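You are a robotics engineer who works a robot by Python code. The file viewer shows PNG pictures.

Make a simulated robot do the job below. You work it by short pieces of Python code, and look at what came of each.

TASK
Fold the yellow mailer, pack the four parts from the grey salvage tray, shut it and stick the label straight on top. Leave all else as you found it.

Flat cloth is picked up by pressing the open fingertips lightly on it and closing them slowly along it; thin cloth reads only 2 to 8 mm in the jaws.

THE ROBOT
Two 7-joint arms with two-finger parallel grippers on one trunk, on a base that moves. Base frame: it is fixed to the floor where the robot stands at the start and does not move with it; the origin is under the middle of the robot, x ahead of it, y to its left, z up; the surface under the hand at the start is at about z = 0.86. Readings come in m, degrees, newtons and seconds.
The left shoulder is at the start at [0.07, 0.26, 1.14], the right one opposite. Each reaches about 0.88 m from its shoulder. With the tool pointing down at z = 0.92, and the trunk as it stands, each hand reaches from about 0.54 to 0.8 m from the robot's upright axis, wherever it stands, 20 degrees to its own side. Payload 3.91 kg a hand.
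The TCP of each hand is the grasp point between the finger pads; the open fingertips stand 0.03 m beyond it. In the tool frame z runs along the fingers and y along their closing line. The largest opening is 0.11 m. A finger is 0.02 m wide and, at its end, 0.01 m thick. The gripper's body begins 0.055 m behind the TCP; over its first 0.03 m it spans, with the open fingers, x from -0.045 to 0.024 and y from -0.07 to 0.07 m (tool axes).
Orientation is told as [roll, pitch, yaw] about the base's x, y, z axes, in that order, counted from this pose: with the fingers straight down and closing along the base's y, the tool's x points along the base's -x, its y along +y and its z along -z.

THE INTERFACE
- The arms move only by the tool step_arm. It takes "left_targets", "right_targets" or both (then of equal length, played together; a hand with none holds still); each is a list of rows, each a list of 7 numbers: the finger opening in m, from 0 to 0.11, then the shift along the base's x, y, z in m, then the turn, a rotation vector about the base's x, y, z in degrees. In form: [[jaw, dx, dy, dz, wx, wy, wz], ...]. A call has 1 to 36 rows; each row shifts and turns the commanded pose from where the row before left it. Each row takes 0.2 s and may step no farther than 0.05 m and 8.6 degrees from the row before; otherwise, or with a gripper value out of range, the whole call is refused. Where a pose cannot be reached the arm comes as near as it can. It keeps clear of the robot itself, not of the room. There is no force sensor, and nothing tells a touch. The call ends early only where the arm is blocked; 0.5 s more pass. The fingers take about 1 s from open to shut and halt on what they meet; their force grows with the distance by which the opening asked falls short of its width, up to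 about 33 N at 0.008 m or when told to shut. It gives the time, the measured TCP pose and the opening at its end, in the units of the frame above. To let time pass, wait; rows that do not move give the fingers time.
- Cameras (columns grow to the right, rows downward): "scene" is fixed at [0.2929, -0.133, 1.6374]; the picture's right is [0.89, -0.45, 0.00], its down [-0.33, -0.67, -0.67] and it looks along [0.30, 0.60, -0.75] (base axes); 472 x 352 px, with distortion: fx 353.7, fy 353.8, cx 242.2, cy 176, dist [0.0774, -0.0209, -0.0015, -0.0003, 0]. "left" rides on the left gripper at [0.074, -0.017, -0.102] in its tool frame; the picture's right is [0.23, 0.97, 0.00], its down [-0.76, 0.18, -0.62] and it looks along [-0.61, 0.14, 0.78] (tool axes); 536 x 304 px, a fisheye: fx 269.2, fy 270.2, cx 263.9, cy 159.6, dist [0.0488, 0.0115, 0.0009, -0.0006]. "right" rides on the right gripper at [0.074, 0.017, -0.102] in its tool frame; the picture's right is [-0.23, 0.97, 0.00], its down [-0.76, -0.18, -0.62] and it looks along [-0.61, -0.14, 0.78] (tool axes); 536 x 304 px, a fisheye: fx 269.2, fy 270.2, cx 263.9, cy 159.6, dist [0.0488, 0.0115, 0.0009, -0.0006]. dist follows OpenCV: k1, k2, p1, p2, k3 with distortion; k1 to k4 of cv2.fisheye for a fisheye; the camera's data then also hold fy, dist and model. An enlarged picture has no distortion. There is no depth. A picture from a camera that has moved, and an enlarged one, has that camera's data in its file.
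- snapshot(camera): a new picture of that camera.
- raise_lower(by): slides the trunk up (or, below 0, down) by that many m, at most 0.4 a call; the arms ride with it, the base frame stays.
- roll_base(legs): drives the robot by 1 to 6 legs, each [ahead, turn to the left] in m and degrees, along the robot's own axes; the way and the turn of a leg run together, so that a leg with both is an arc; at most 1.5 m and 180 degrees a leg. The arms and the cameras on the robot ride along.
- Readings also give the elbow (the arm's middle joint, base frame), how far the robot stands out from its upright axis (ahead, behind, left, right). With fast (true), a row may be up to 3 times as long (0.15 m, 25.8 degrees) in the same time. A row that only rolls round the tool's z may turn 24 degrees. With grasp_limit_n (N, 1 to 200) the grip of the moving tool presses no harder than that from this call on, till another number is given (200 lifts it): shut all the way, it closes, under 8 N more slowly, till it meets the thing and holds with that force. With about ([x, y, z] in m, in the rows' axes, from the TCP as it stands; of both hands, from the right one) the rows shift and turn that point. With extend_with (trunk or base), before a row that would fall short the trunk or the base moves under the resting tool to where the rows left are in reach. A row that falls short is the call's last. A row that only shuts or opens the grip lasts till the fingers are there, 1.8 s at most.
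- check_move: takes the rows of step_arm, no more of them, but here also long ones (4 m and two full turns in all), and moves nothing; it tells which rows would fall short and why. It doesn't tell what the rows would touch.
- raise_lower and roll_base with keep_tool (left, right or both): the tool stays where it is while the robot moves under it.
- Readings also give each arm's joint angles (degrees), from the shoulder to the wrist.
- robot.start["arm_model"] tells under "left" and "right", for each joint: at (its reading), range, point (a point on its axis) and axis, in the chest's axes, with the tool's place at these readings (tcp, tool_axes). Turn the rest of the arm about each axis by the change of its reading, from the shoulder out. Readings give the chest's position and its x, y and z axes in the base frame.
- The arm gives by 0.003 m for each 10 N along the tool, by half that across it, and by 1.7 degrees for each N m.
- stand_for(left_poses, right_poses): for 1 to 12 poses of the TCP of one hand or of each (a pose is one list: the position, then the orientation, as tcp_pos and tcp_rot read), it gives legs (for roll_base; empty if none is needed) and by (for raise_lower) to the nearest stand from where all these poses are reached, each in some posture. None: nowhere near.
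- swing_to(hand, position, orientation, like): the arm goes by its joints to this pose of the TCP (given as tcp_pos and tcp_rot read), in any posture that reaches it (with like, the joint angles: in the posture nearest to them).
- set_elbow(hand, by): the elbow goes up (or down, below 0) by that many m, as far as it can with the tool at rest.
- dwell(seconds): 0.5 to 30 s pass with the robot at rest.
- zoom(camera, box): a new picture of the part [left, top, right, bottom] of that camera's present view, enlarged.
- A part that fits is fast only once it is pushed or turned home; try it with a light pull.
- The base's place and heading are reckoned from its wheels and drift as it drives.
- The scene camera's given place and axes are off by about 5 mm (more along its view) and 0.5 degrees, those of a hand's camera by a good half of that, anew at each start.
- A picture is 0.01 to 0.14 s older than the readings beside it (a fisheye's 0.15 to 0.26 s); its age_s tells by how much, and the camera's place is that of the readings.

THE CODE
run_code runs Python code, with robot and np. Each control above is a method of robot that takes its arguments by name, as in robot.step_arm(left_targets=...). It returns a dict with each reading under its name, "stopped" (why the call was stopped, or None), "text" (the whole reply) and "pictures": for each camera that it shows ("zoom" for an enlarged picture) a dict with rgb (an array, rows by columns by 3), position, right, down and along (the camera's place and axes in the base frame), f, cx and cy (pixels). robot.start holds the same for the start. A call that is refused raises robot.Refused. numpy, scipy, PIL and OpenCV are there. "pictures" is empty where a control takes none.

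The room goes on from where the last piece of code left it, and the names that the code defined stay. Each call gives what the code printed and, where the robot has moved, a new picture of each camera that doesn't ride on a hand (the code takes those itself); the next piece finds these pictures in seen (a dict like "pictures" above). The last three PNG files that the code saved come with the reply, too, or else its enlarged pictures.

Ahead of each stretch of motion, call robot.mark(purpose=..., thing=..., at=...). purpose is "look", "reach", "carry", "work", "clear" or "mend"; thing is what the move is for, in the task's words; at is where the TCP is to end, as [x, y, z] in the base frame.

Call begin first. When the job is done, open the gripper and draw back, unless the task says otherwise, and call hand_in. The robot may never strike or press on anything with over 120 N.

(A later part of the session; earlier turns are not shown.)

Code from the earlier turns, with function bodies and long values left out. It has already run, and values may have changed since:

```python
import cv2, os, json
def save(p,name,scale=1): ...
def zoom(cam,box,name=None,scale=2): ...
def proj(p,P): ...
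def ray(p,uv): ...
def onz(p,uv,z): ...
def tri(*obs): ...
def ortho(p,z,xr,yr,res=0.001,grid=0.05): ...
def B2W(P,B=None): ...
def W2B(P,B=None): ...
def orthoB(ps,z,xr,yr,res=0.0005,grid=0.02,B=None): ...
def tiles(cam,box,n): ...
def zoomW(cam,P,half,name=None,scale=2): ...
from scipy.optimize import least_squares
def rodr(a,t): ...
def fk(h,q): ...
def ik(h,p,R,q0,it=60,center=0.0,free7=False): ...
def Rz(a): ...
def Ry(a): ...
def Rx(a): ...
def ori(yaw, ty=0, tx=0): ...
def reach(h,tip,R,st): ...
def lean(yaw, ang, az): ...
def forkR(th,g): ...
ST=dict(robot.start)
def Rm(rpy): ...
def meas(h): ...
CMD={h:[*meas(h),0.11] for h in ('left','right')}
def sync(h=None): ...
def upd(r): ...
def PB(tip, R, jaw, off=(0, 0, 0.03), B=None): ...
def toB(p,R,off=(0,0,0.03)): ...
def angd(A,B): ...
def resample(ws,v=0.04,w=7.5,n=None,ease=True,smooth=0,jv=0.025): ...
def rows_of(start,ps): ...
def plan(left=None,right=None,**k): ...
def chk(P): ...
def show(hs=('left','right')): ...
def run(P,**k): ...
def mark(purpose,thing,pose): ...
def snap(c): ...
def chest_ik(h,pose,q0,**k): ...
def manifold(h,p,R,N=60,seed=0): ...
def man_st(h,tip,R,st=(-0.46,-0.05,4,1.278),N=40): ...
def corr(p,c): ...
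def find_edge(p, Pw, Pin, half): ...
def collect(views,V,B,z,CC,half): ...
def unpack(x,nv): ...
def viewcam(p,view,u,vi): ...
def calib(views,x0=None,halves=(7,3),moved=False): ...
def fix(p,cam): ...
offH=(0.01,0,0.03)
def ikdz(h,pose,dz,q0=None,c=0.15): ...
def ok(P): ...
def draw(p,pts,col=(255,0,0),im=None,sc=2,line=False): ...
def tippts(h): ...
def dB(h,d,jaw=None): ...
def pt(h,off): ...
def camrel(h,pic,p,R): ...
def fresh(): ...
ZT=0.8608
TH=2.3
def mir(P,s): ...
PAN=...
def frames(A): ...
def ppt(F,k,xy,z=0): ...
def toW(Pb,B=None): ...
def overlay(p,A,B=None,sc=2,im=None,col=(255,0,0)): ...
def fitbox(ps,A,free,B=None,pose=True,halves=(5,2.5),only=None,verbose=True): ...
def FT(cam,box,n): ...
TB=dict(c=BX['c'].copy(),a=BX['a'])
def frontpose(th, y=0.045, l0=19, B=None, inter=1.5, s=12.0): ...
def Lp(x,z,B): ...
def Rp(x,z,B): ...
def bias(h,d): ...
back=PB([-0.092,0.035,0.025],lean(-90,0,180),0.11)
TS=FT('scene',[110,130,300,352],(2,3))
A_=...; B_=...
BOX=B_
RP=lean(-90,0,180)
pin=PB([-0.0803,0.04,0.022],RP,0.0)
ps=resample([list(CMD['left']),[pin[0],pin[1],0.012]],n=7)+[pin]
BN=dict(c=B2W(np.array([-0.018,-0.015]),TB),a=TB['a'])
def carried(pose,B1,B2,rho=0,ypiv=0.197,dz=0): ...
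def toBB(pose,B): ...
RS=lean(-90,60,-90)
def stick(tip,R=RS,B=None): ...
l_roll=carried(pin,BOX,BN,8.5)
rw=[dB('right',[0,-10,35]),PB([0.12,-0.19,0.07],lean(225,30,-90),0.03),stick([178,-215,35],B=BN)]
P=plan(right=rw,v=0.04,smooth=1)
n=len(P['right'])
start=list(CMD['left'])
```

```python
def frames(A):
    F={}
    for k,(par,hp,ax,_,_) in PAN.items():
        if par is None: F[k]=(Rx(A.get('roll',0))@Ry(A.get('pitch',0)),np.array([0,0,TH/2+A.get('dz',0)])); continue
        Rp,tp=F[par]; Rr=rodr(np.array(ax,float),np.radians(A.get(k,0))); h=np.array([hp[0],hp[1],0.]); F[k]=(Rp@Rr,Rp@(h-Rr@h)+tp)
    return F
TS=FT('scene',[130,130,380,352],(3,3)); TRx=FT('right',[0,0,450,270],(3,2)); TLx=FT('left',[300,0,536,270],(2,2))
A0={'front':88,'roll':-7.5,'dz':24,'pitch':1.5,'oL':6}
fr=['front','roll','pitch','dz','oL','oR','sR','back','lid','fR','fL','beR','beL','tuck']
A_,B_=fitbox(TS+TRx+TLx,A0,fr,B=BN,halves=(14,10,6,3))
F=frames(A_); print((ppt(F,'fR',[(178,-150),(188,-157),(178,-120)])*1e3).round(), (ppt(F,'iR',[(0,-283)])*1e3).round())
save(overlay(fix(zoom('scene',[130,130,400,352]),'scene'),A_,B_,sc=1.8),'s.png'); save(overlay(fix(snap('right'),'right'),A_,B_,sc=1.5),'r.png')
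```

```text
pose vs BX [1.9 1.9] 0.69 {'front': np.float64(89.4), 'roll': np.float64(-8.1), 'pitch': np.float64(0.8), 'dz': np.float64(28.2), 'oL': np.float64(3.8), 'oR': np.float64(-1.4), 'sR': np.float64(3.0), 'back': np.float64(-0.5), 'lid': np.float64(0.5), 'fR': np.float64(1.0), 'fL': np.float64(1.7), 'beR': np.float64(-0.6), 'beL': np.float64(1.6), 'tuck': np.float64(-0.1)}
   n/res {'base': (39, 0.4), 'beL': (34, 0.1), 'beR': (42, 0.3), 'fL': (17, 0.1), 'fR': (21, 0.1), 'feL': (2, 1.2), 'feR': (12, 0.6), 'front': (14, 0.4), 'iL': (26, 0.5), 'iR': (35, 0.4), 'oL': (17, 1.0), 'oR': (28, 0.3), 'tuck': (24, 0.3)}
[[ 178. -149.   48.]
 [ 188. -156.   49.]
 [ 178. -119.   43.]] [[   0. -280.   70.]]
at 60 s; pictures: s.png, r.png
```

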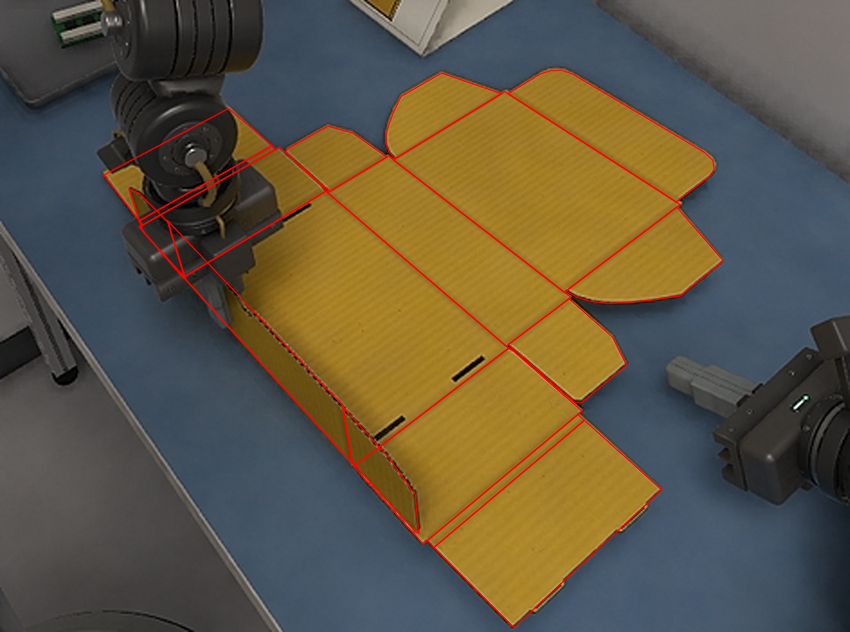

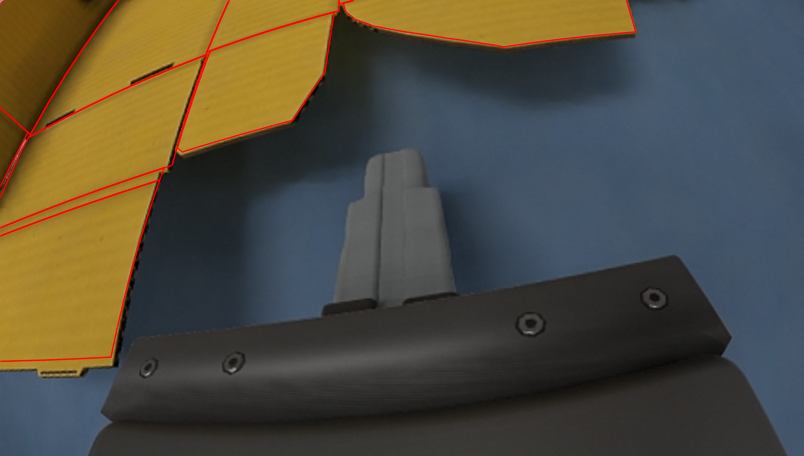

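```python
BN2=dict(c=B2W(np.array([0.0019,0.0]),BN),a=BN['a']+0.7)
def backpose(th,B,r=None):
    t=np.radians(th); lam=np.interp(th,[5,15,35,70,95,150,172],[62,68,80,80,70,70,60])
    if r is None: r=np.interp(th,[0,92,130],[97,97,67])
    y=np.interp(th,[0,60,95,160,172],[-116,-114,-112,-112,-100])
    e=np.array([np.cos(t),np.sin(t)]); n=np.array([-np.sin(t),np.cos(t)]); d=1.15+10*np.sin(t)+10*np.sin(np.radians(lam))*abs(np.cos(t))
    c=np.array([80,1.15])+r*e-d*n
    return stick([c[0],y,c[1]],lean(-90,lam,-90),B)
bias('right',[1,0,1.2])
s1=stick([178,-165,14],lean(-90,62,-90),BN2); s2=stick([178,-116,14],lean(-90,62,-90),BN2)
mark('reach','yellow mailer lid (get under it)',s2)
run(plan(right=[s1,s2],v=0.025))
l_flat=carried(pin,BOX,BN,0)
mark('work','yellow mailer (set down, lid stays on the finger)',l_flat)
s3=backpose(20,BN2)
run(plan(left=[carried(pin,BOX,BN,4),l_flat],right=[s3],n=6))
TS=FT('scene',[130,100,380,352],(3,3)); TRx=FT('right',[0,0,450,270],(3,2))
A_,B_=fitbox(TS+TRx,{'front':90,'back':18,'fR':6},['front','roll','pitch','dz','back','lid','fR'],B=BN2,halves=(14,10,6,3))
save(overlay(fix(zoom('scene',[130,100,400,352]),'scene'),A_,B_,sc=1.8),'s.png'); save(overlay(fix(snap('right'),'right'),A_,B_,sc=1.5),'r.png')
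```

```text
r tipB [ 179.5 -116.9   12.6] zB [-0.02  0.88 -0.47] err [-1.6 -3.2 -1.5] 0.3 jaw 0.0004 q [66, 24, -110, 51, -8, 48, -125] el [-0.03 -0.42  1.17]
l tipB [-79.6  39.7  22.9] zB [ 0.01  0.   -1.  ] err [ 0.5 -0.4  0.9] 0.7 jaw 0.0025 q [88, 4, -122, 116, -62, -16, 108] el [-0.    0.23  1.29]
r tipB [ 179.6 -114.3   21.7] zB [-0.01  0.94 -0.33] err [ 0.6 -1.1  0.2] 0.2 jaw 0.0004 q [62, 23, -105, 46, -3, 56, -125] el [-0.05 -0.42  1.14]
pose vs BX [1.2 0.3] 0.88 {'front': np.float64(98.5), 'roll': np.float64(0.2), 'pitch': np.float64(-8.1), 'dz': np.float64(13.6), 'back': np.float64(2.2), 'lid': np.float64(0.6), 'fR': np.float64(5.7)}
   n/res {'base': (38, 0.2), 'beL': (35, 0.1), 'beR': (43, 0.3), 'fL': (14, 0.1), 'fR': (19, 0.3), 'feL': (6, 0.3), 'feR': (9, 0.5), 'front': (4, 0.1), 'iL': (9, 0.4), 'iR': (21, 0.2), 'oL': (21, 0.3), 'oR': (32, 0.3), 'tuck': (24, 0.1)}
at 63 s; pictures: scene, s.png, r.png
```

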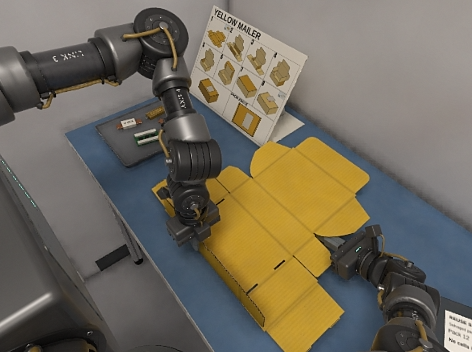

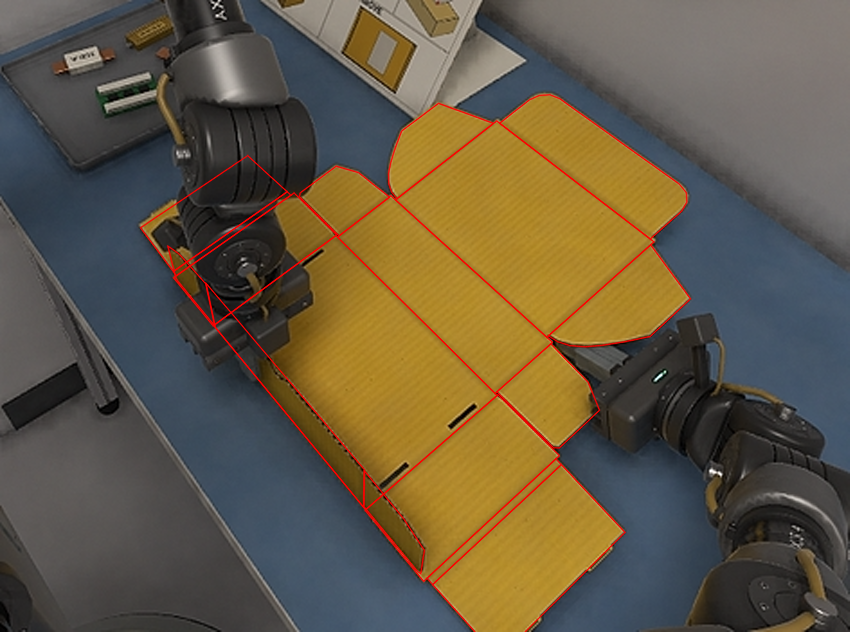

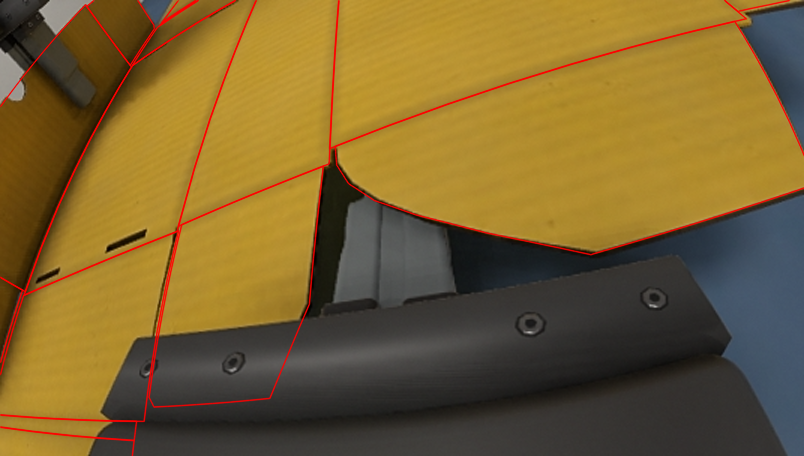

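```python
BX=dict(BN2)
def Lv(xB,z,jaw,y=0.04): return PB([xB,y,z],RP,jaw,(0,jaw/2,0.03),B=BN)   # by the inner finger's pad edge
RH=lean(-40,40,140)
h_hi=PB([-0.028,0.05,0.05],RH,0.11,offH); h_up=PB([-0.028,0.05,0.018],RH,0.11,offH); h_dn=PB([-0.028,0.05,-0.005],RH,0.11,offH)
ps=[Lv(-0.0775,0.022,0.006),Lv(-0.077,0.012,0.007),Lv(-0.077,0.002,0.007),Lv(-0.077,0.001,0.025),Lv(-0.077,0.001,0.045),Lv(-0.077,0.001,0.058),Lv(-0.077,0.003,0.058)]
ps+=resample([ps[-1],Lv(-0.077,0.072,0.058),PB([-0.05,0.05,0.078],lean(-65,15,150),0.08,offH),h_hi,h_up],v=0.03,smooth=1)
ps+=resample([ps[-1],h_dn],n=5)
mark('reach','yellow mailer base (hold down)',h_dn)
P={'left':ps}
if ok(P):
    run(P); print(pt('left',offH))
    TS=FT('scene',[130,100,380,352],(3,3)); TRx=FT('right',[0,0,450,270],(3,2))
    A_,B_=fitbox(TS+TRx,{'front':45,'back':18,'fR':10},['front','roll','pitch','dz','back','lid','fR'],B=BN2,halves=(14,10,6,3))
    save(overlay(fix(zoom('scene',[130,100,400,352]),'scene'),A_,B_,sc=1.8),'s.png'); save(overlay(fix(snap('right'),'right'),A_,B_,sc=1.5),'r.png')
```

```text
l tipB [-24.7  47.7   9.1] zB [ 0.52 -0.38 -0.77] err [-3.3  1.5  7.8] 2.6 jaw 0.1076 q [60, 35, -112, 124, -11, -60, 88] el [-0.11  0.42  1.15]
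[-30.5  52.7   2.8]
pose vs BX [16.   6.7] -3.47 {'front': np.float64(67.7), 'roll': np.float64(-3.2), 'pitch': np.float64(1.3), 'dz': np.float64(-8.8), 'back': np.float64(25.0), 'lid': np.float64(-49.0), 'fR': np.float64(32.4)}
   n/res {'base': (2, 0.0), 'beL': (1, 0.2), 'beR': (4, 1.0), 'fR': (3, 0.5), 'feR': (1, 0.0), 'front': (6, 0.2), 'oR': (14, 0.4)}
at 69 s; pictures: scene, s.png, r.png
```

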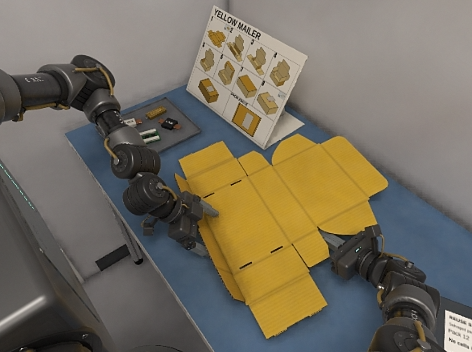

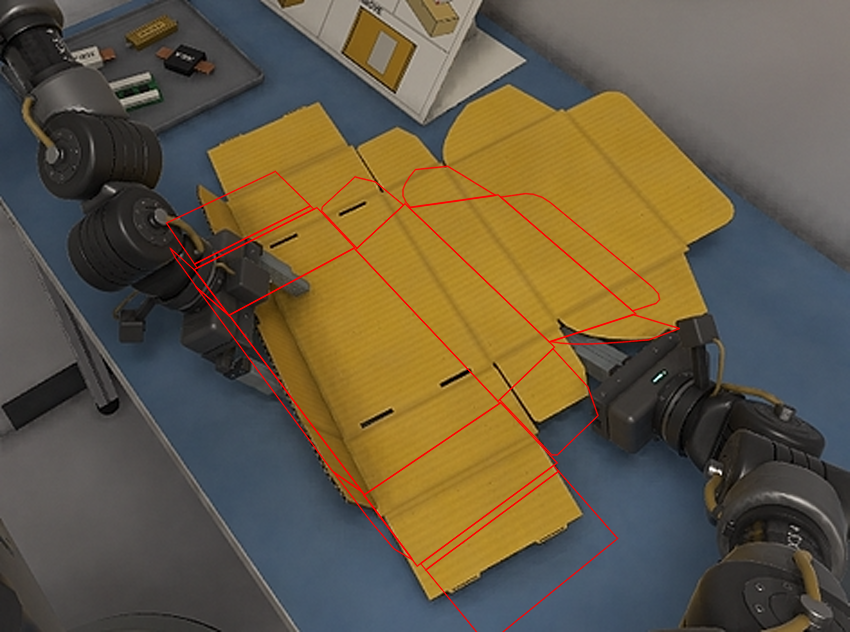

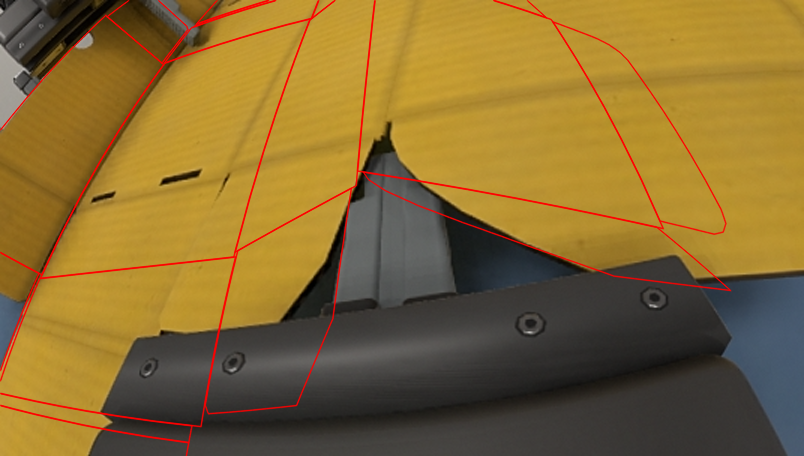

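```python
def fitpts(obs,A,free,B=None,pose=True):
    B=dict(B or BX)
    def mk(x):
        A2=dict(A); A2.update({k:A.get(k,0)+x[3+i] for i,k in enumerate(free)}); return A2,dict(c=B['c']+x[:2]/1e3,a=B['a']+x[2])
    def res(x):
        A2,B2=mk(x); F=frames(A2); r=[]
        for p,sc,k,xy,uv in obs:
            o,d=ray(p,(np.array(uv)+0.5)/sc-0.5); e=toW(ppt(F,k,xy),B2)[0]-o; r+=list((e-d*(e@d))*1e3)
        return np.r_[r,x[:3]*(0.002 if pose else 100),x[3:]*0.01]
    o=least_squares(res,np.zeros(3+len(free)),loss='soft_l1',f_scale=2); A2,B2=mk(o.x)
    print('pts: pose vs BX',(W2B(B2['c'])*1e3).round(1),round(B2['a']-BX['a'],2),{k:round(float(A2[k]),1) for k in free},np.linalg.norm(o.fun[:3*len(obs)].reshape(-1,3),axis=1).round(1))
    return A2,B2
zs=fix(zoom('scene',[130,100,400,352]),'scene'); pr=fix(snap('right'),'right')
ob=[(zs,1.8,k,xy,uv) for k,xy,uv in [('iL',(-74.1,283.4),(208,153)),('iL',(73.5,283.4),(319,103)),('iR',(-74.1,-283.4),(430,600)),('iR',(73.5,-283.4),(582,514)),('fL',(281.4,181.1),(507,86)),('base',(-42,117.8),(284,240)),('base',(42,117.8),(352,208)),('base',(-42,-117.8),(377,418)),('base',(42,-117.8),(455,377)),('lid',(309.8,113.3),(566,108)),('lid',(309.8,-113.3),(689,249)),('feL',(-138.9,196.6),(199,185))]]
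ob+=[(pr,1.5,'base',(-42,-117.8),(103,196)),(pr,1.5,'base',(42,-117.8),(180,177)),(pr,1.5,'lid',(157,-113.3),(388,124))]
fr=['front','roll','pitch','dz','back','lid']
A_,B_=fitpts(ob,{'front':60,'back':10},fr,B=BN2)
A_,B_=fitbox(TS+TRx,A_,fr+['fR','beR','oR','oL'],B=B_,halves=(8,5,3))
save(overlay(zs,A_,B_,sc=1.8),'s.png'); save(overlay(pr,A_,B_,sc=1.5),'r.png'); save(overlay(fix(snap('left'),'left'),A_,B_,sc=1.5),'l.png')
for h in('left','right'): print(h,((W2B(tippts(h),B_)-[0,0,ZT])*1e3).round())
```

```text
pts: pose vs BX [50.7 40.7] -13.61 {'front': 70.2, 'roll': 0.2, 'pitch': -9.7, 'dz': 14.7, 'back': -1.3, 'lid': 3.5} [1.4 1.  1.4 1.5 3.6 0.3 1.  0.5 0.6 5.4 1.9 1.8 0.6 1.4 0.6]
pose vs BX [50.7 40.5] -13.5 {'front': np.float64(68.2), 'roll': np.float64(0.2), 'pitch': np.float64(-8.5), 'dz': np.float64(12.9), 'back': np.float64(3.2), 'lid': np.float64(-0.9), 'fR': np.float64(3.7), 'beR': np.float64(4.3), 'oR': np.float64(1.4), 'oL': np.float64(2.1)}
   n/res {'base': (58, 0.2), 'beL': (21, 0.2), 'beR': (38, 0.2), 'fL': (29, 0.1), 'fR': (10, 0.3), 'feL': (17, 0.3), 'feR': (22, 0.5), 'front': (10, 0.4), 'iL': (39, 0.1), 'iR': (34, 0.3), 'oL': (7, 0.4), 'oR': (20, 0.3), 'tuck': (12, 0.2)}
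left [[ -59.   42.    5.]
 [ -55.   51.    5.]
 [-105.  -56.    1.]
 [-109.  -65.    0.]
 [ -45.   34.   18.]
 [ -41.   44.   18.]
 [ -91.  -63.   13.]
 [ -95.  -72.   13.]]
right [[ 157. -120.   33.]
 [ 167. -118.   33.]
 [ 157. -120.   33.]
 [ 147. -122.   33.]
 [ 158. -126.   14.]
 [ 168. -124.   14.]
 [ 158. -127.   14.]
 [ 148. -129.   14.]]
at 69 s; pictures: s.png, r.png, l.png
```

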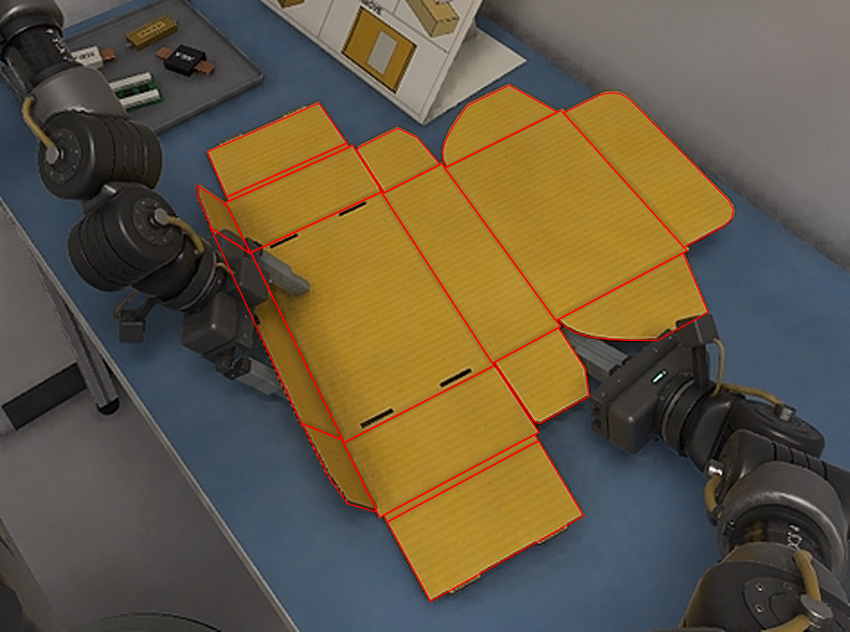

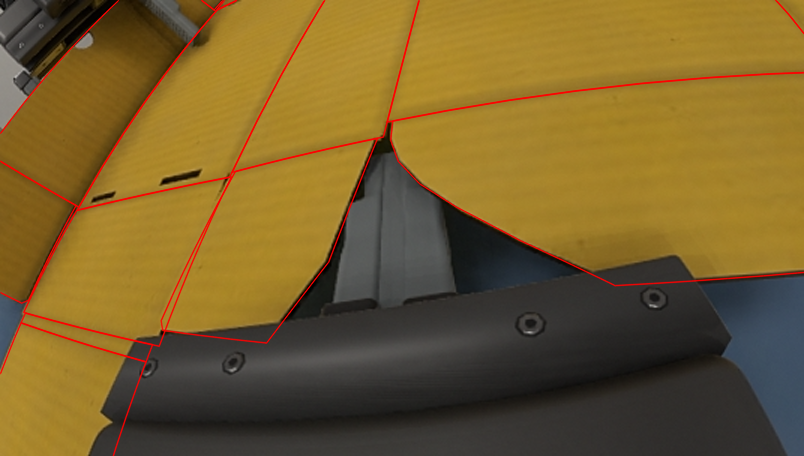

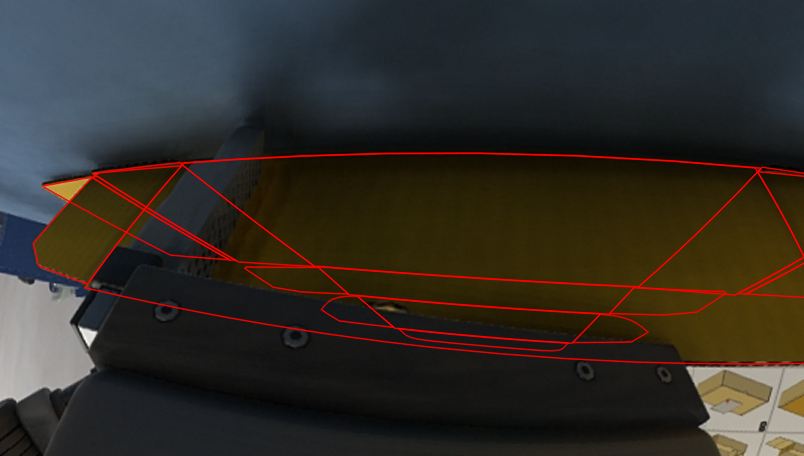

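```python
BOX=B_; BX=dict(BOX); ANG=dict(A_)
def prims(h,w):
    w=w*500; cy=-19 if h=='left' else 19; out=[]
    for s,n in((1,'+'),(-1,'-')):
        out+=[('tip'+n,'b',(0,s*(w+5),19),(10,5,11)),('fin'+n,'b',(0,s*(w+7),-18.5),(10,7,26.5)),('car'+n,'b',(0,s*(w+9),-50),(11,9,6))]
    out+=[('body','b',(1,0,-81),(23,70,26)),('boss','b',(-32,0,-85),(14,25,24)),('wrist','c',(0,0,-125),(44,20)),('j6','s',(0,0,-190),58),('cam','s',(83,cy,-113),22),('stalk','s',(58,cy*.6,-128),12)]
    return out
def sdf(pr,Q):
    d=Q-np.array(pr[2])
    if pr[1]=='s': return np.linalg.norm(d,axis=1)-pr[3]
    q=np.abs(d)-np.array(pr[3]) if pr[1]=='b' else np.c_[np.hypot(d[:,0],d[:,1])-pr[3][0],np.abs(d[:,2])-pr[3][1]]
    return np.linalg.norm(np.maximum(q,0),axis=1)+np.minimum(q.max(1),0)
SAMP={}
for k,v in PAN.items():
    O=np.array(v[3],np.float32); g=np.array([(x,y) for x in np.arange(O[:,0].min(),O[:,0].max(),5) for y in np.arange(O[:,1].min(),O[:,1].max(),5) if cv2.pointPolygonTest(O,(float(x),float(y)),False)>0]).reshape(-1,2)
    SAMP[k]=np.vstack([g]+[np.linspace(a,b,int(np.linalg.norm(b-a)/2.5)+2) for a,b in zip(O,np.roll(O,-1,0))])
def clear(h,pose,A,B=None,thr=6,skip=()):
    F=frames(A); out={}; PR=prims(h,pose[2])
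    for k in PAN:
        if k in skip: continue
        Q=(toW(ppt(F,k,SAMP[k]),B)-pose[0])@pose[1]*1e3
        for pr_ in PR:
            d=sdf(pr_,Q).min()-1.15
            if d<thr: out[pr_[0]+'/'+k]=round(float(d))
    dn=pose[1][2]
    for pr_ in PR:
        z=(pose[0][2]-ZT)*1e3+dn@np.array(pr_[2])-(pr_[3] if pr_[1]=='s' else np.abs(dn)@np.array(pr_[3]) if pr_[1]=='b' else np.hypot(dn[0],dn[1])*pr_[3][0]+abs(dn[2])*pr_[3][1])
        if z<thr and 'table' not in skip: out[pr_[0]+'/table']=round(float(z))
    return out
def sweep(h,ps,A,B=None,thr=6,skip=()):
    for i,p in enumerate(ps):
        c=clear(h,p,A(i) if callable(A) else A,B,thr,skip)
        if c: print('  ',i,c)
def drawhand(p,h,im,sc):
    pos,R=meas(h)
    for pr_ in prims(h,ST[h+'_gripper_width']):
        c=np.array(pr_[2],float)
        if pr_[1]=='b':
            e=np.array(pr_[3])
            for ax in range(3):
                for s1 in(1,-1):
                    for s2 in(1,-1):
                        a=np.roll([1,s1,s2],ax)*e; b=np.roll([-1,s1,s2],ax)*e; draw(p,pos+np.array([c+a,c+b])@R.T/1e3,(0,255,0),im,sc,True)
        else:
            r=pr_[3] if pr_[1]=='s' else pr_[3][0]; t=np.linspace(0,2*np.pi,25)[:,None]; cw=pos+R@c/1e3
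            u,v=(p['right'],p['down']) if pr_[1]=='s' else (R[:,0],R[:,1]); draw(p,cw+r/1e3*(np.cos(t)*u+np.sin(t)*v),(0,255,0),im,sc,True)
    return im
z=fix(zoom('scene',[110,160,230,270]),'scene'); save(drawhand(z,'left',cv2.resize(z['rgb'],None,fx=1.7,fy=1.7),1.7),'c1.png')
z=fix(zoom('scene',[310,210,430,310]),'scene'); save(drawhand(z,'right',cv2.resize(z['rgb'],None,fx=1.7,fy=1.7),1.7),'c2.png')
print(clear('left',[*meas('left'),0.1076],ANG),clear('right',[*meas('right'),0.0],ANG))
```

```text
{'tip+/base': -1, 'tip-/front': 4, 'body/front': -6, 'tip+/table': 5, 'tip-/table': 0} {'tip-/back': 6, 'tip-/beR': 1, 'fin-/beR': -1, 'tip+/fR': 4, 'fin+/fR': 1, 'tip-/fR': 4, 'fin-/fR': 5, 'body/fR': 0}
at 69 s; pictures: c1.png, c2.png
```

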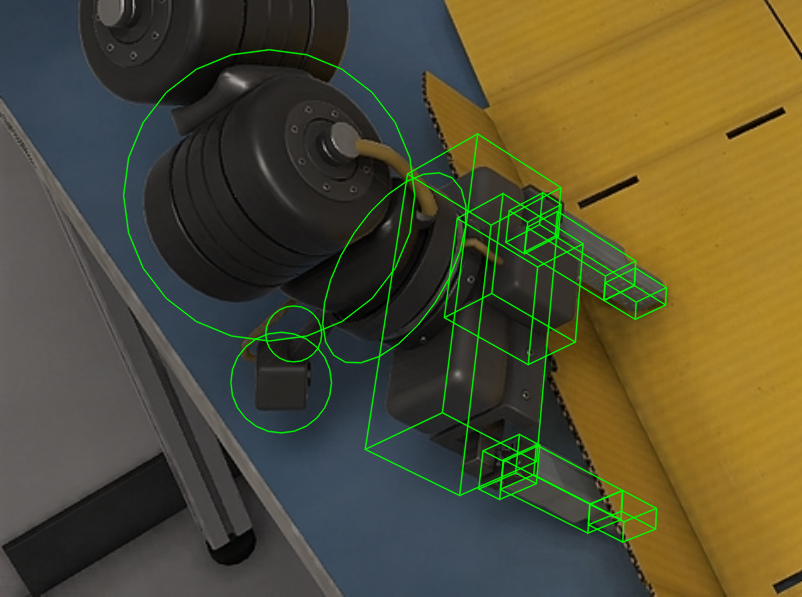

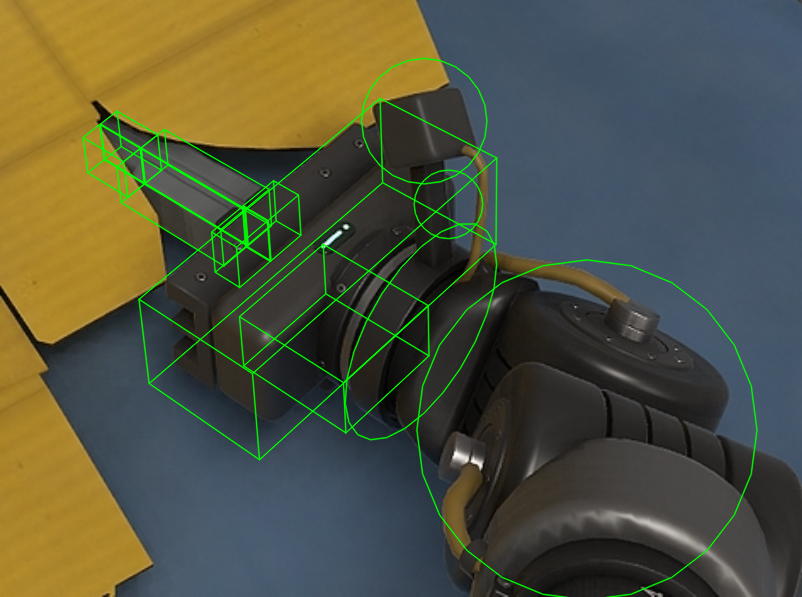

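```python
RH=lean(-2,38,178)
c=CMD['left']; w1=[c[0]-0.05*c[1][:,2]+[0,0,0.008],c[1],0.11]; w2=[c[0]-0.085*c[1][:,2]+[0,0,0.03],c[1],0.11]
h_hi=PB([-0.035,0.04,0.088],RH,0.11,offH); h_mid=PB([-0.025,0.042,0.055],RH,0.11,offH); h_up=PB([-0.025,0.042,0.018],RH,0.11,offH); h_dn=PB([-0.025,0.042,-0.0052],RH,0.11,offH)
lp=resample([list(c),w1,w2,h_hi,h_mid,h_up],v=0.03,smooth=1)
Af=dict(ANG,front=63)
sweep('left',lp,Af,thr=8)
print('down',clear('left',h_dn,{'front':60,'back':20},thr=10))
for th in(110,120,130,140): print(th,clear('left',h_dn,{'front':60,'back':th},thr=5,skip=('base','table')))
s3=stick([178,-116,24],lean(-90,71,-90)); print(clear('right',s3,ANG))
print(ok({'left':lp+[h_dn]}))
for th in range(20,180,15): print(th,clear('right',backpose(th,BOX),{'front':60,'back':th,'lid':min(0,150-th)},thr=4))
```

```text
0 {'tip+/base': 3, 'tip-/front': 3, 'fin-/front': 4, 'body/front': 0}
   1 {'tip-/front': 1, 'fin-/front': 1}
   2 {'tip-/front': 0}
   10 {'tip+/base': 6, 'tip-/base': 7}
down {'tip+/base': -5, 'fin+/base': 10, 'tip-/base': -5, 'fin-/base': 10, 'tip+/table': -5, 'tip-/table': -5}
110 {}
120 {}
130 {}
140 {'boss/lid': -11, 'wrist/lid': -15, 'j6/lid': 3, 'wrist/tuck': -11, 'j6/tuck': -42}
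{'body/beR': 2, 'tip+/fR': 5, 'fin+/fR': -1, 'tip-/fR': 4, 'fin-/fR': 0}
left hand would fall short: row 8 (row 8: joint 7 at its end (1 is at the shoulder); short by 0.015 m and 5.0 degrees; another posture of the arm reaches the last pose; with extend_with the robot looks for a place from which the rows are in reach)
False
20 {'tip+/lid': 3, 'tip-/lid': 0, 'tip+/fR': -2, 'fin+/fR': -8, 'tip-/fR': -4, 'fin-/fR': -8}
35 {'tip-/lid': 0, 'tip+/fR': 3, 'fin+/fR': 0, 'tip-/fR': -1, 'fin-/fR': -5}
50 {'tip-/lid': 0, 'fin+/fR': 2, 'tip-/fR': -1, 'fin-/fR': -5}
65 {'tip-/lid': 0, 'tip-/fR': -1, 'fin-/fR': -5}
80 {'tip-/lid': 0, 'tip-/fR': -1, 'fin-/fR': -5}
95 {'tip-/lid': 0, 'tip-/fR': 0, 'fin-/fR': -3, 'car-/fR': 3, 'body/fR': 2}
110 {'tip-/back': 0, 'tip-/lid': 1, 'tip-/fR': 0, 'fin-/fR': -1, 'body/fR': 2}
125 {'tip-/back': 0, 'tip-/lid': 4, 'tip-/beR': 1, 'fin-/beR': 4, 'body/fR': 1}
140 {'tip-/back': 1, 'tip-/beR': 1}
155 {'tip-/back': 1, 'tip-/lid': 4, 'tip-/beR': 2}
170 {'tip+/back': 2, 'tip-/back': 0, 'tip-/lid': 1, 'tip-/fR': 3, 'body/fR': 3}
at 69 s; pictures: scene
```

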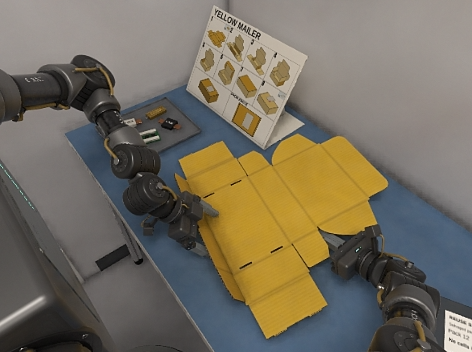

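```python
RH=lean(-14,38,166); RH2=lean(-25,33,155)
out=Rz(BX['a'])@np.array([-1.,0,0])
w1=[c[0]-0.04*c[1][:,2]+0.005*out+[0,0,0.008],c[1],0.11]; w2=[c[0]-0.075*c[1][:,2]+0.003*out+[0,0,0.032],c[1],0.11]
h_hi=PB([-0.04,0.04,0.088],RH2,0.11,offH); h_mid=PB([-0.026,0.042,0.05],RH,0.11,offH); h_up=PB([-0.026,0.042,0.02],RH,0.11,offH); h_dn=PB([-0.026,0.042,-0.0052],RH,0.11,offH)
lp=resample([list(c),w1,w2,h_hi,h_mid,h_up],v=0.025,smooth=1)
sweep('left',lp,Af,thr=8)
print('down',clear('left',h_dn,{'front':60,'back':20},thr=10))
for th in(120,130,135): print(th,clear('left',h_dn,{'front':60,'back':th},thr=5,skip=('base','table')))
lp2=resample([lp[-1],h_dn],n=5)
print(ok({'left':lp+lp2}))
```

```text
0 {'tip+/base': 1, 'tip-/front': 4, 'fin-/front': 4, 'body/front': -2, 'tip+/table': 7, 'tip-/table': 7}
   1 {'tip-/front': 3, 'fin-/front': 4}
   2 {'tip-/front': 0}
   11 {'tip+/base': 6}
down {'tip+/base': -5, 'fin+/base': 10, 'tip-/base': -4, 'fin-/base': 10, 'body/front': 2, 'tip+/table': -5, 'tip-/table': -5}
120 {'body/front': 2}
130 {'body/front': 2}
135 {'body/front': 2, 'boss/lid': 1, 'wrist/lid': 2, 'wrist/tuck': 1, 'j6/tuck': -19}
True
at 69 s; pictures: scene
```

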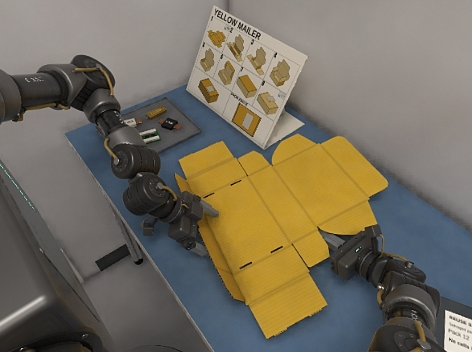

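```python
w1=[c[0]-0.035*c[1][:,2]+0.010*out+[0,0,0.008],c[1],0.11]; w2=[c[0]-0.07*c[1][:,2]+0.011*out+[0,0,0.036],c[1],0.11]
lp=resample([list(c),w1,w2,h_hi,h_mid,h_up],v=0.025,smooth=1); sweep('left',lp,Af,thr=7)
mark('mend','yellow mailer lid (finger back under it)',s3)
run(plan(right=[stick([172,-119,22],lean(-90,71,-90)),s3],n=5))
mark('mend','yellow mailer base (hold down)',h_dn)
run({'left':lp})
TS=FT('scene',[130,100,400,352],(3,3)); TRx=FT('right',[0,0,450,270],(3,2))
A_,B_=fitbox(TS+TRx,dict(ANG,front=62),['front','roll','pitch','dz','back','lid','fR'],B=BOX,halves=(14,10,6,3))
save(overlay(fix(zoom('scene',[130,100,400,352]),'scene'),A_,B_,sc=1.8),'s.png'); save(overlay(fix(snap('right'),'right'),A_,B_,sc=1.5),'r.png')
```

```text
0 {'tip+/base': 0, 'tip-/front': 5, 'fin-/front': 6, 'body/front': -2, 'tip+/table': 7, 'tip-/table': 7}
   1 {'tip-/front': 6, 'fin-/front': 7}
   2 {'tip-/front': 4}
   11 {'tip+/base': 6}
r tipB [ 175.6 -117.8   26.6] zB [-0.    0.95 -0.32] err [-2.4 -1.8  2.5] 0.1 jaw 0.0004 q [58, 28, -97, 58, -2, 38, -123] el [-0.01 -0.5   1.13]
l tipB [-17.   42.9  23.6] zB [ 0.59 -0.15 -0.79] err [ 1.6  2.7 -2.4] 0.5 jaw 0.1084 q [78, 30, -123, 118, -22, -53, 120] el [-0.19  0.32  1.24]
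pose vs BX [3.6 3.7] 0.03 {'front': np.float64(54.0), 'roll': np.float64(-3.3), 'pitch': np.float64(-4.6), 'dz': np.float64(19.0), 'back': np.float64(1.2), 'lid': np.float64(0.2), 'fR': np.float64(4.9)}
   n/res {'base': (28, 0.3), 'beL': (21, 0.2), 'beR': (42, 0.3), 'fL': (23, 0.1), 'fR': (15, 0.3), 'feL': (7, 0.2), 'feR': (18, 0.9), 'front': (10, 0.5), 'iL': (26, 0.1), 'iR': (33, 0.2), 'oL': (8, 0.4), 'oR': (23, 0.2), 'tuck': (19, 0.3)}
at 73 s; pictures: scene, s.png, r.png
```

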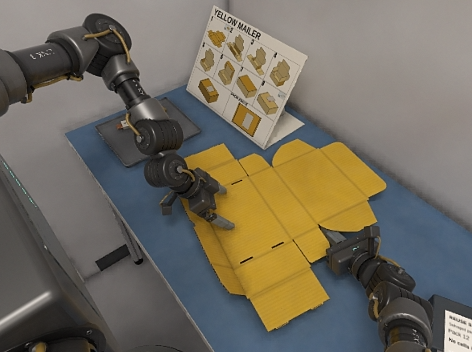

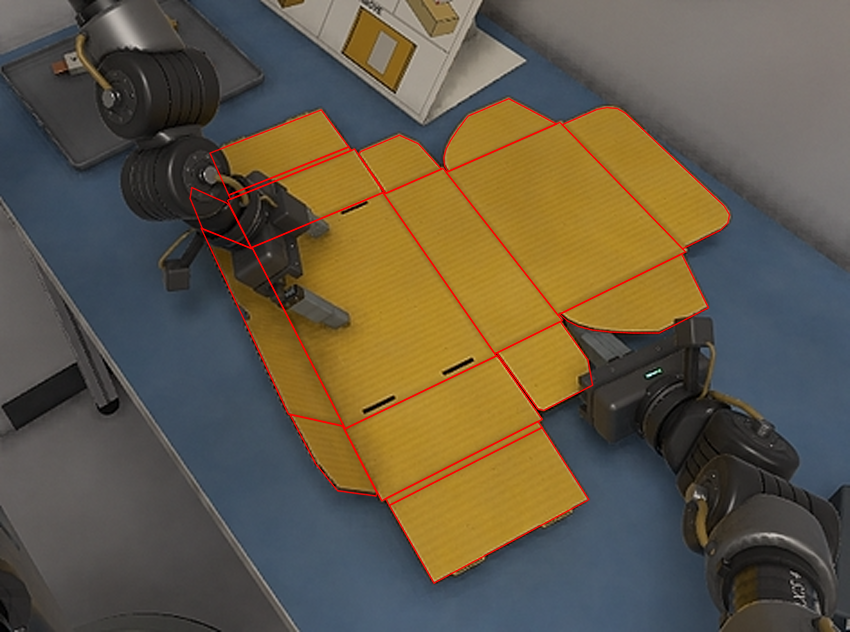

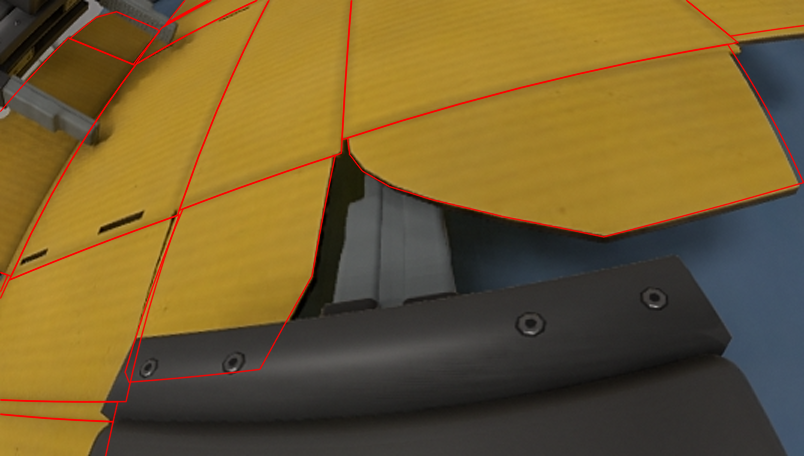

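```python
h_dn=PB([-0.023,0.043,-0.0045],RH,0.11,offH)
mark('work','yellow mailer base (hold down)',h_dn)
run(plan(left=[h_dn],n=6)); print(pt('left',offH))
TS=FT('scene',[130,100,400,352],(3,3)); TRx=FT('right',[0,0,450,270],(3,2))
A_,B_=fitbox(TS+TRx,dict(front=54,back=20,fR=8),['front','roll','pitch','dz','back','lid','fR'],B=B_,halves=(14,10,6,3))
save(overlay(fix(zoom('scene',[130,80,400,352]),'scene'),A_,B_,sc=1.8),'s.png'); save(overlay(fix(snap('right'),'right'),A_,B_,sc=1.5),'r.png')
```

```text
l tipB [-15.4  41.5   9.7] zB [ 0.61 -0.14 -0.78] err [-0.3  0.1  7.9] 0.8 jaw 0.1084 q [76, 31, -124, 116, -17, -54, 115] el [-0.19  0.32  1.22]
[-23.   43.3   3.5]
pose vs BX [6.  4.5] 0.64 {'front': np.float64(53.5), 'roll': np.float64(0.1), 'pitch': np.float64(-2.0), 'dz': np.float64(4.3), 'back': np.float64(16.2), 'lid': np.float64(0.5), 'fR': np.float64(13.2)}
   n/res {'base': (38, 0.4), 'beL': (22, 0.2), 'beR': (41, 0.2), 'fL': (16, 0.1), 'fR': (18, 0.2), 'feL': (5, 0.2), 'feR': (23, 0.4), 'front': (6, 0.5), 'iL': (17, 1.2), 'iR': (34, 0.1), 'oL': (9, 0.4), 'oR': (24, 0.4), 'tuck': (12, 0.1)}
at 75 s; pictures: scene, s.png, r.png
```

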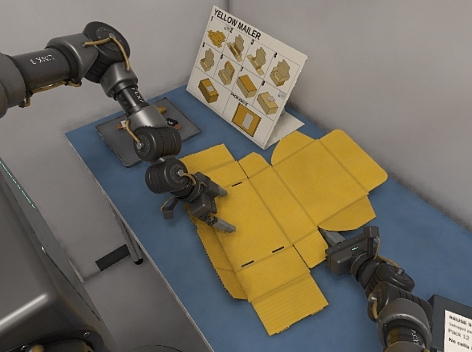

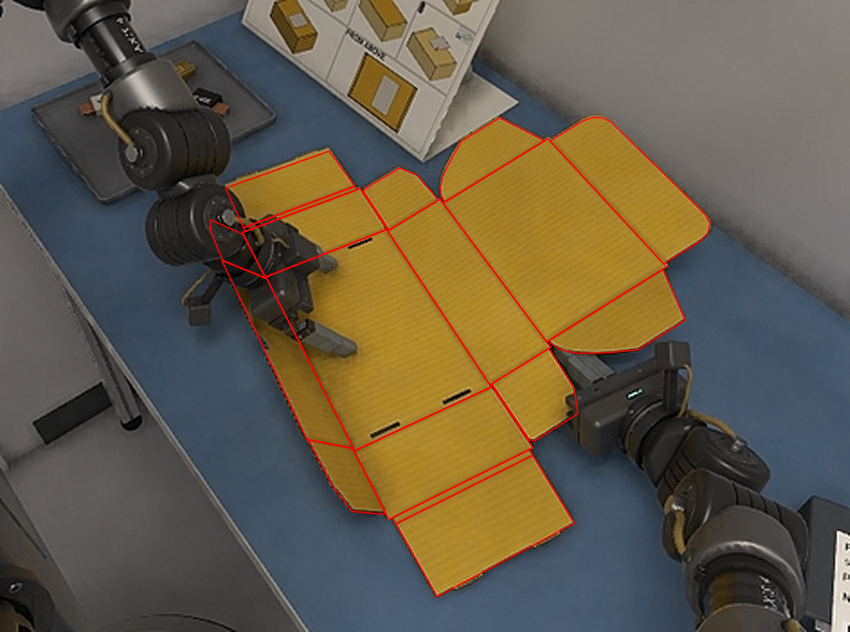

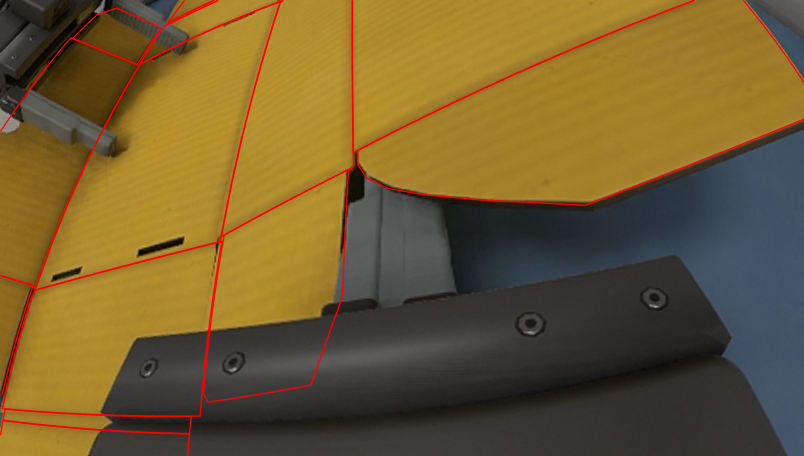

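```python
BOX=B_; BX=dict(BOX)
ps=[backpose(t,BOX) for t in (24,30,38,46,54,62,70)]
mark('work','yellow mailer back wall (fold up)',ps[-1])
P={'right':ps,'left':[dB('left',[0,0,-min(3,1.5*(i+1))]) for i in range(len(ps))]}
print([round(angd(a[1],b[1]),1) for a,b in zip([CMD['right']]+ps,ps)])
run(P); print(pt('left',offH))
TS=FT('scene',[130,20,400,352],(3,4)); TRx=FT('right',[0,0,450,270],(3,2))
A_,B_=fitbox(TS+TRx,dict(front=54,back=70,fR=10,lid=2),['front','roll','pitch','dz','back','lid','fR'],B=B_,halves=(14,10,6,3))
save(overlay(fix(zoom('scene',[110,50,400,352]),'scene'),A_,B_,sc=1.8),'s.png'); save(overlay(fix(snap('right'),'right'),A_,B_,sc=1.5),'r.png')
```

```text
[np.float64(2.5), np.float64(3.6), np.float64(3.0), np.float64(0.0), np.float64(0.0), np.float64(0.0), np.float64(0.0)]
r tipB [ 124.  -115.9   86.3] zB [ 0.01  0.98 -0.18] err [-2.4 -2.5 -1.2] 0.5 jaw 0.0004 q [56, 35, -93, 76, 2, 32, -123] el [-0.03 -0.55  1.14]
l tipB [-18.5  37.5   9.5] zB [ 0.61 -0.14 -0.78] err [ 1.9  0.2 10.5] 1.8 jaw 0.1078 q [75, 31, -123, 116, -17, -54, 115] el [-0.19  0.32  1.22]
[-26.1  39.3   3.2]
pose vs BX [2.5 1.7] 1.38 {'front': np.float64(53.7), 'roll': np.float64(0.1), 'pitch': np.float64(-2.4), 'dz': np.float64(7.2), 'back': np.float64(69.4), 'lid': np.float64(0.0), 'fR': np.float64(5.2)}
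   n/res {'base': (22, 0.7), 'beL': (12, 0.7), 'beR': (11, 0.3), 'fL': (2, 1.3), 'fR': (15, 0.4), 'feL': (11, 0.2), 'feR': (22, 1.0), 'front': (5, 0.5), 'iL': (27, 0.4), 'iR': (33, 0.1), 'tuck': (12, 0.1)}
at 77 s; pictures: scene, s.png, r.png
```

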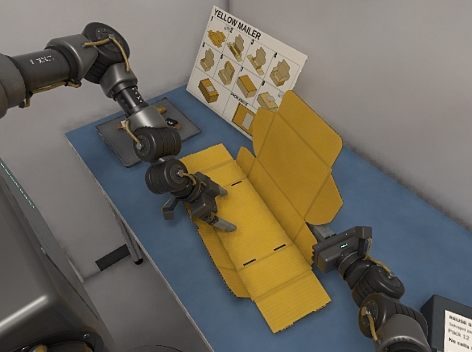

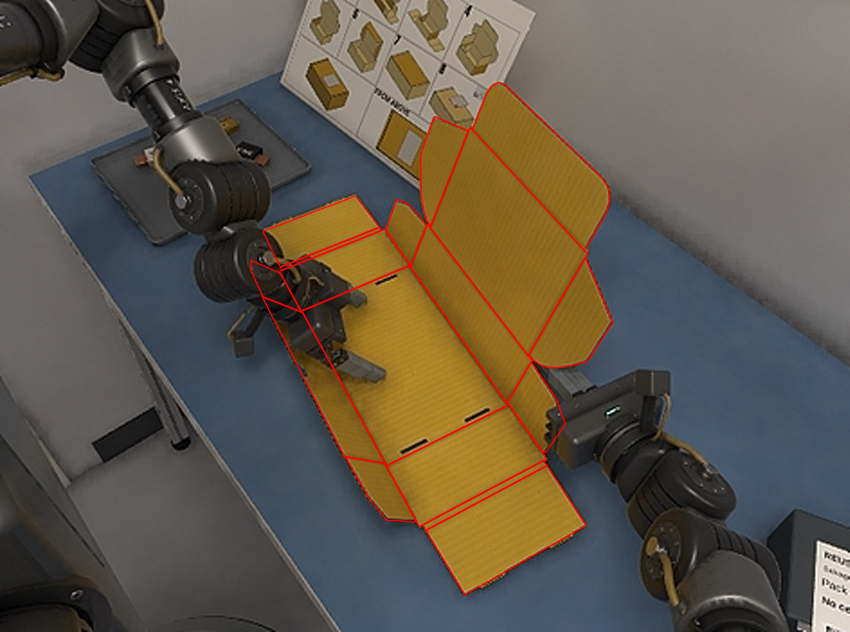

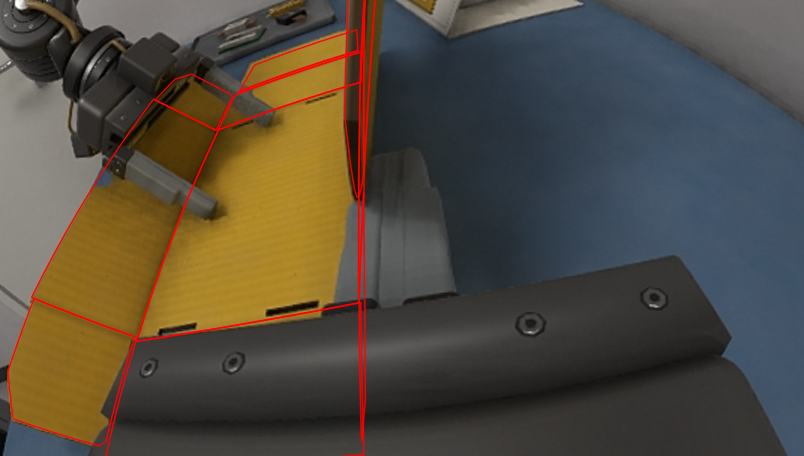

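```python
BOX=B_; BX=dict(BOX)
ps=[backpose(t,BOX) for t in (74,81,89,97,105,113,120,127,132)]
mark('work','yellow mailer back wall (fold up)',ps[-1])
run({'right':ps}); show(['left'])
TS=FT('scene',[100,20,400,352],(3,4)); TRx=FT('right',[0,0,450,270],(3,2))
A_,B_=fitbox(TS+TRx,dict(front=54,back=130,fR=3,lid=0),['front','back','lid','fR','beR'],B=B_,halves=(14,10,6,3))
save(overlay(fix(zoom('scene',[80,50,400,352]),'scene'),A_,B_,sc=1.8),'s.png'); save(overlay(fix(snap('right'),'right'),A_,B_,sc=1.5),'r.png')
```

```text
r tipB [  47.1 -115.8   66.1] zB [ 0.    0.94 -0.33] err [ 0.8 -3.9  4.8] 0.8 jaw 0.0004 q [58, 39, -100, 92, -1, 16, -125] el [-0.05 -0.57  1.15]
l tipB [-19.4  37.5   8.1] zB [ 0.61 -0.16 -0.78] err [2.7 1.6 9.1] 1.4 jaw 0.1075 q [75, 31, -124, 116, -16, -54, 114] el [-0.19  0.32  1.22]
pose vs BX [-0.3  0.7] 0.44 {'front': np.float64(54.1), 'back': np.float64(127.3), 'lid': np.float64(0.9), 'fR': np.float64(44.5), 'beR': np.float64(2.9)}
   n/res {'base': (17, 0.7), 'beL': (13, 0.1), 'beR': (2, 0.2), 'fL': (19, 0.2), 'fR': (2, 1.5), 'feR': (19, 0.4), 'front': (16, 0.4), 'iL': (1, 0.9), 'iR': (18, 0.1), 'oL': (16, 1.5), 'oR': (2, 1.1), 'tuck': (11, 0.2)}
at 79 s; pictures: scene, s.png, r.png
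```

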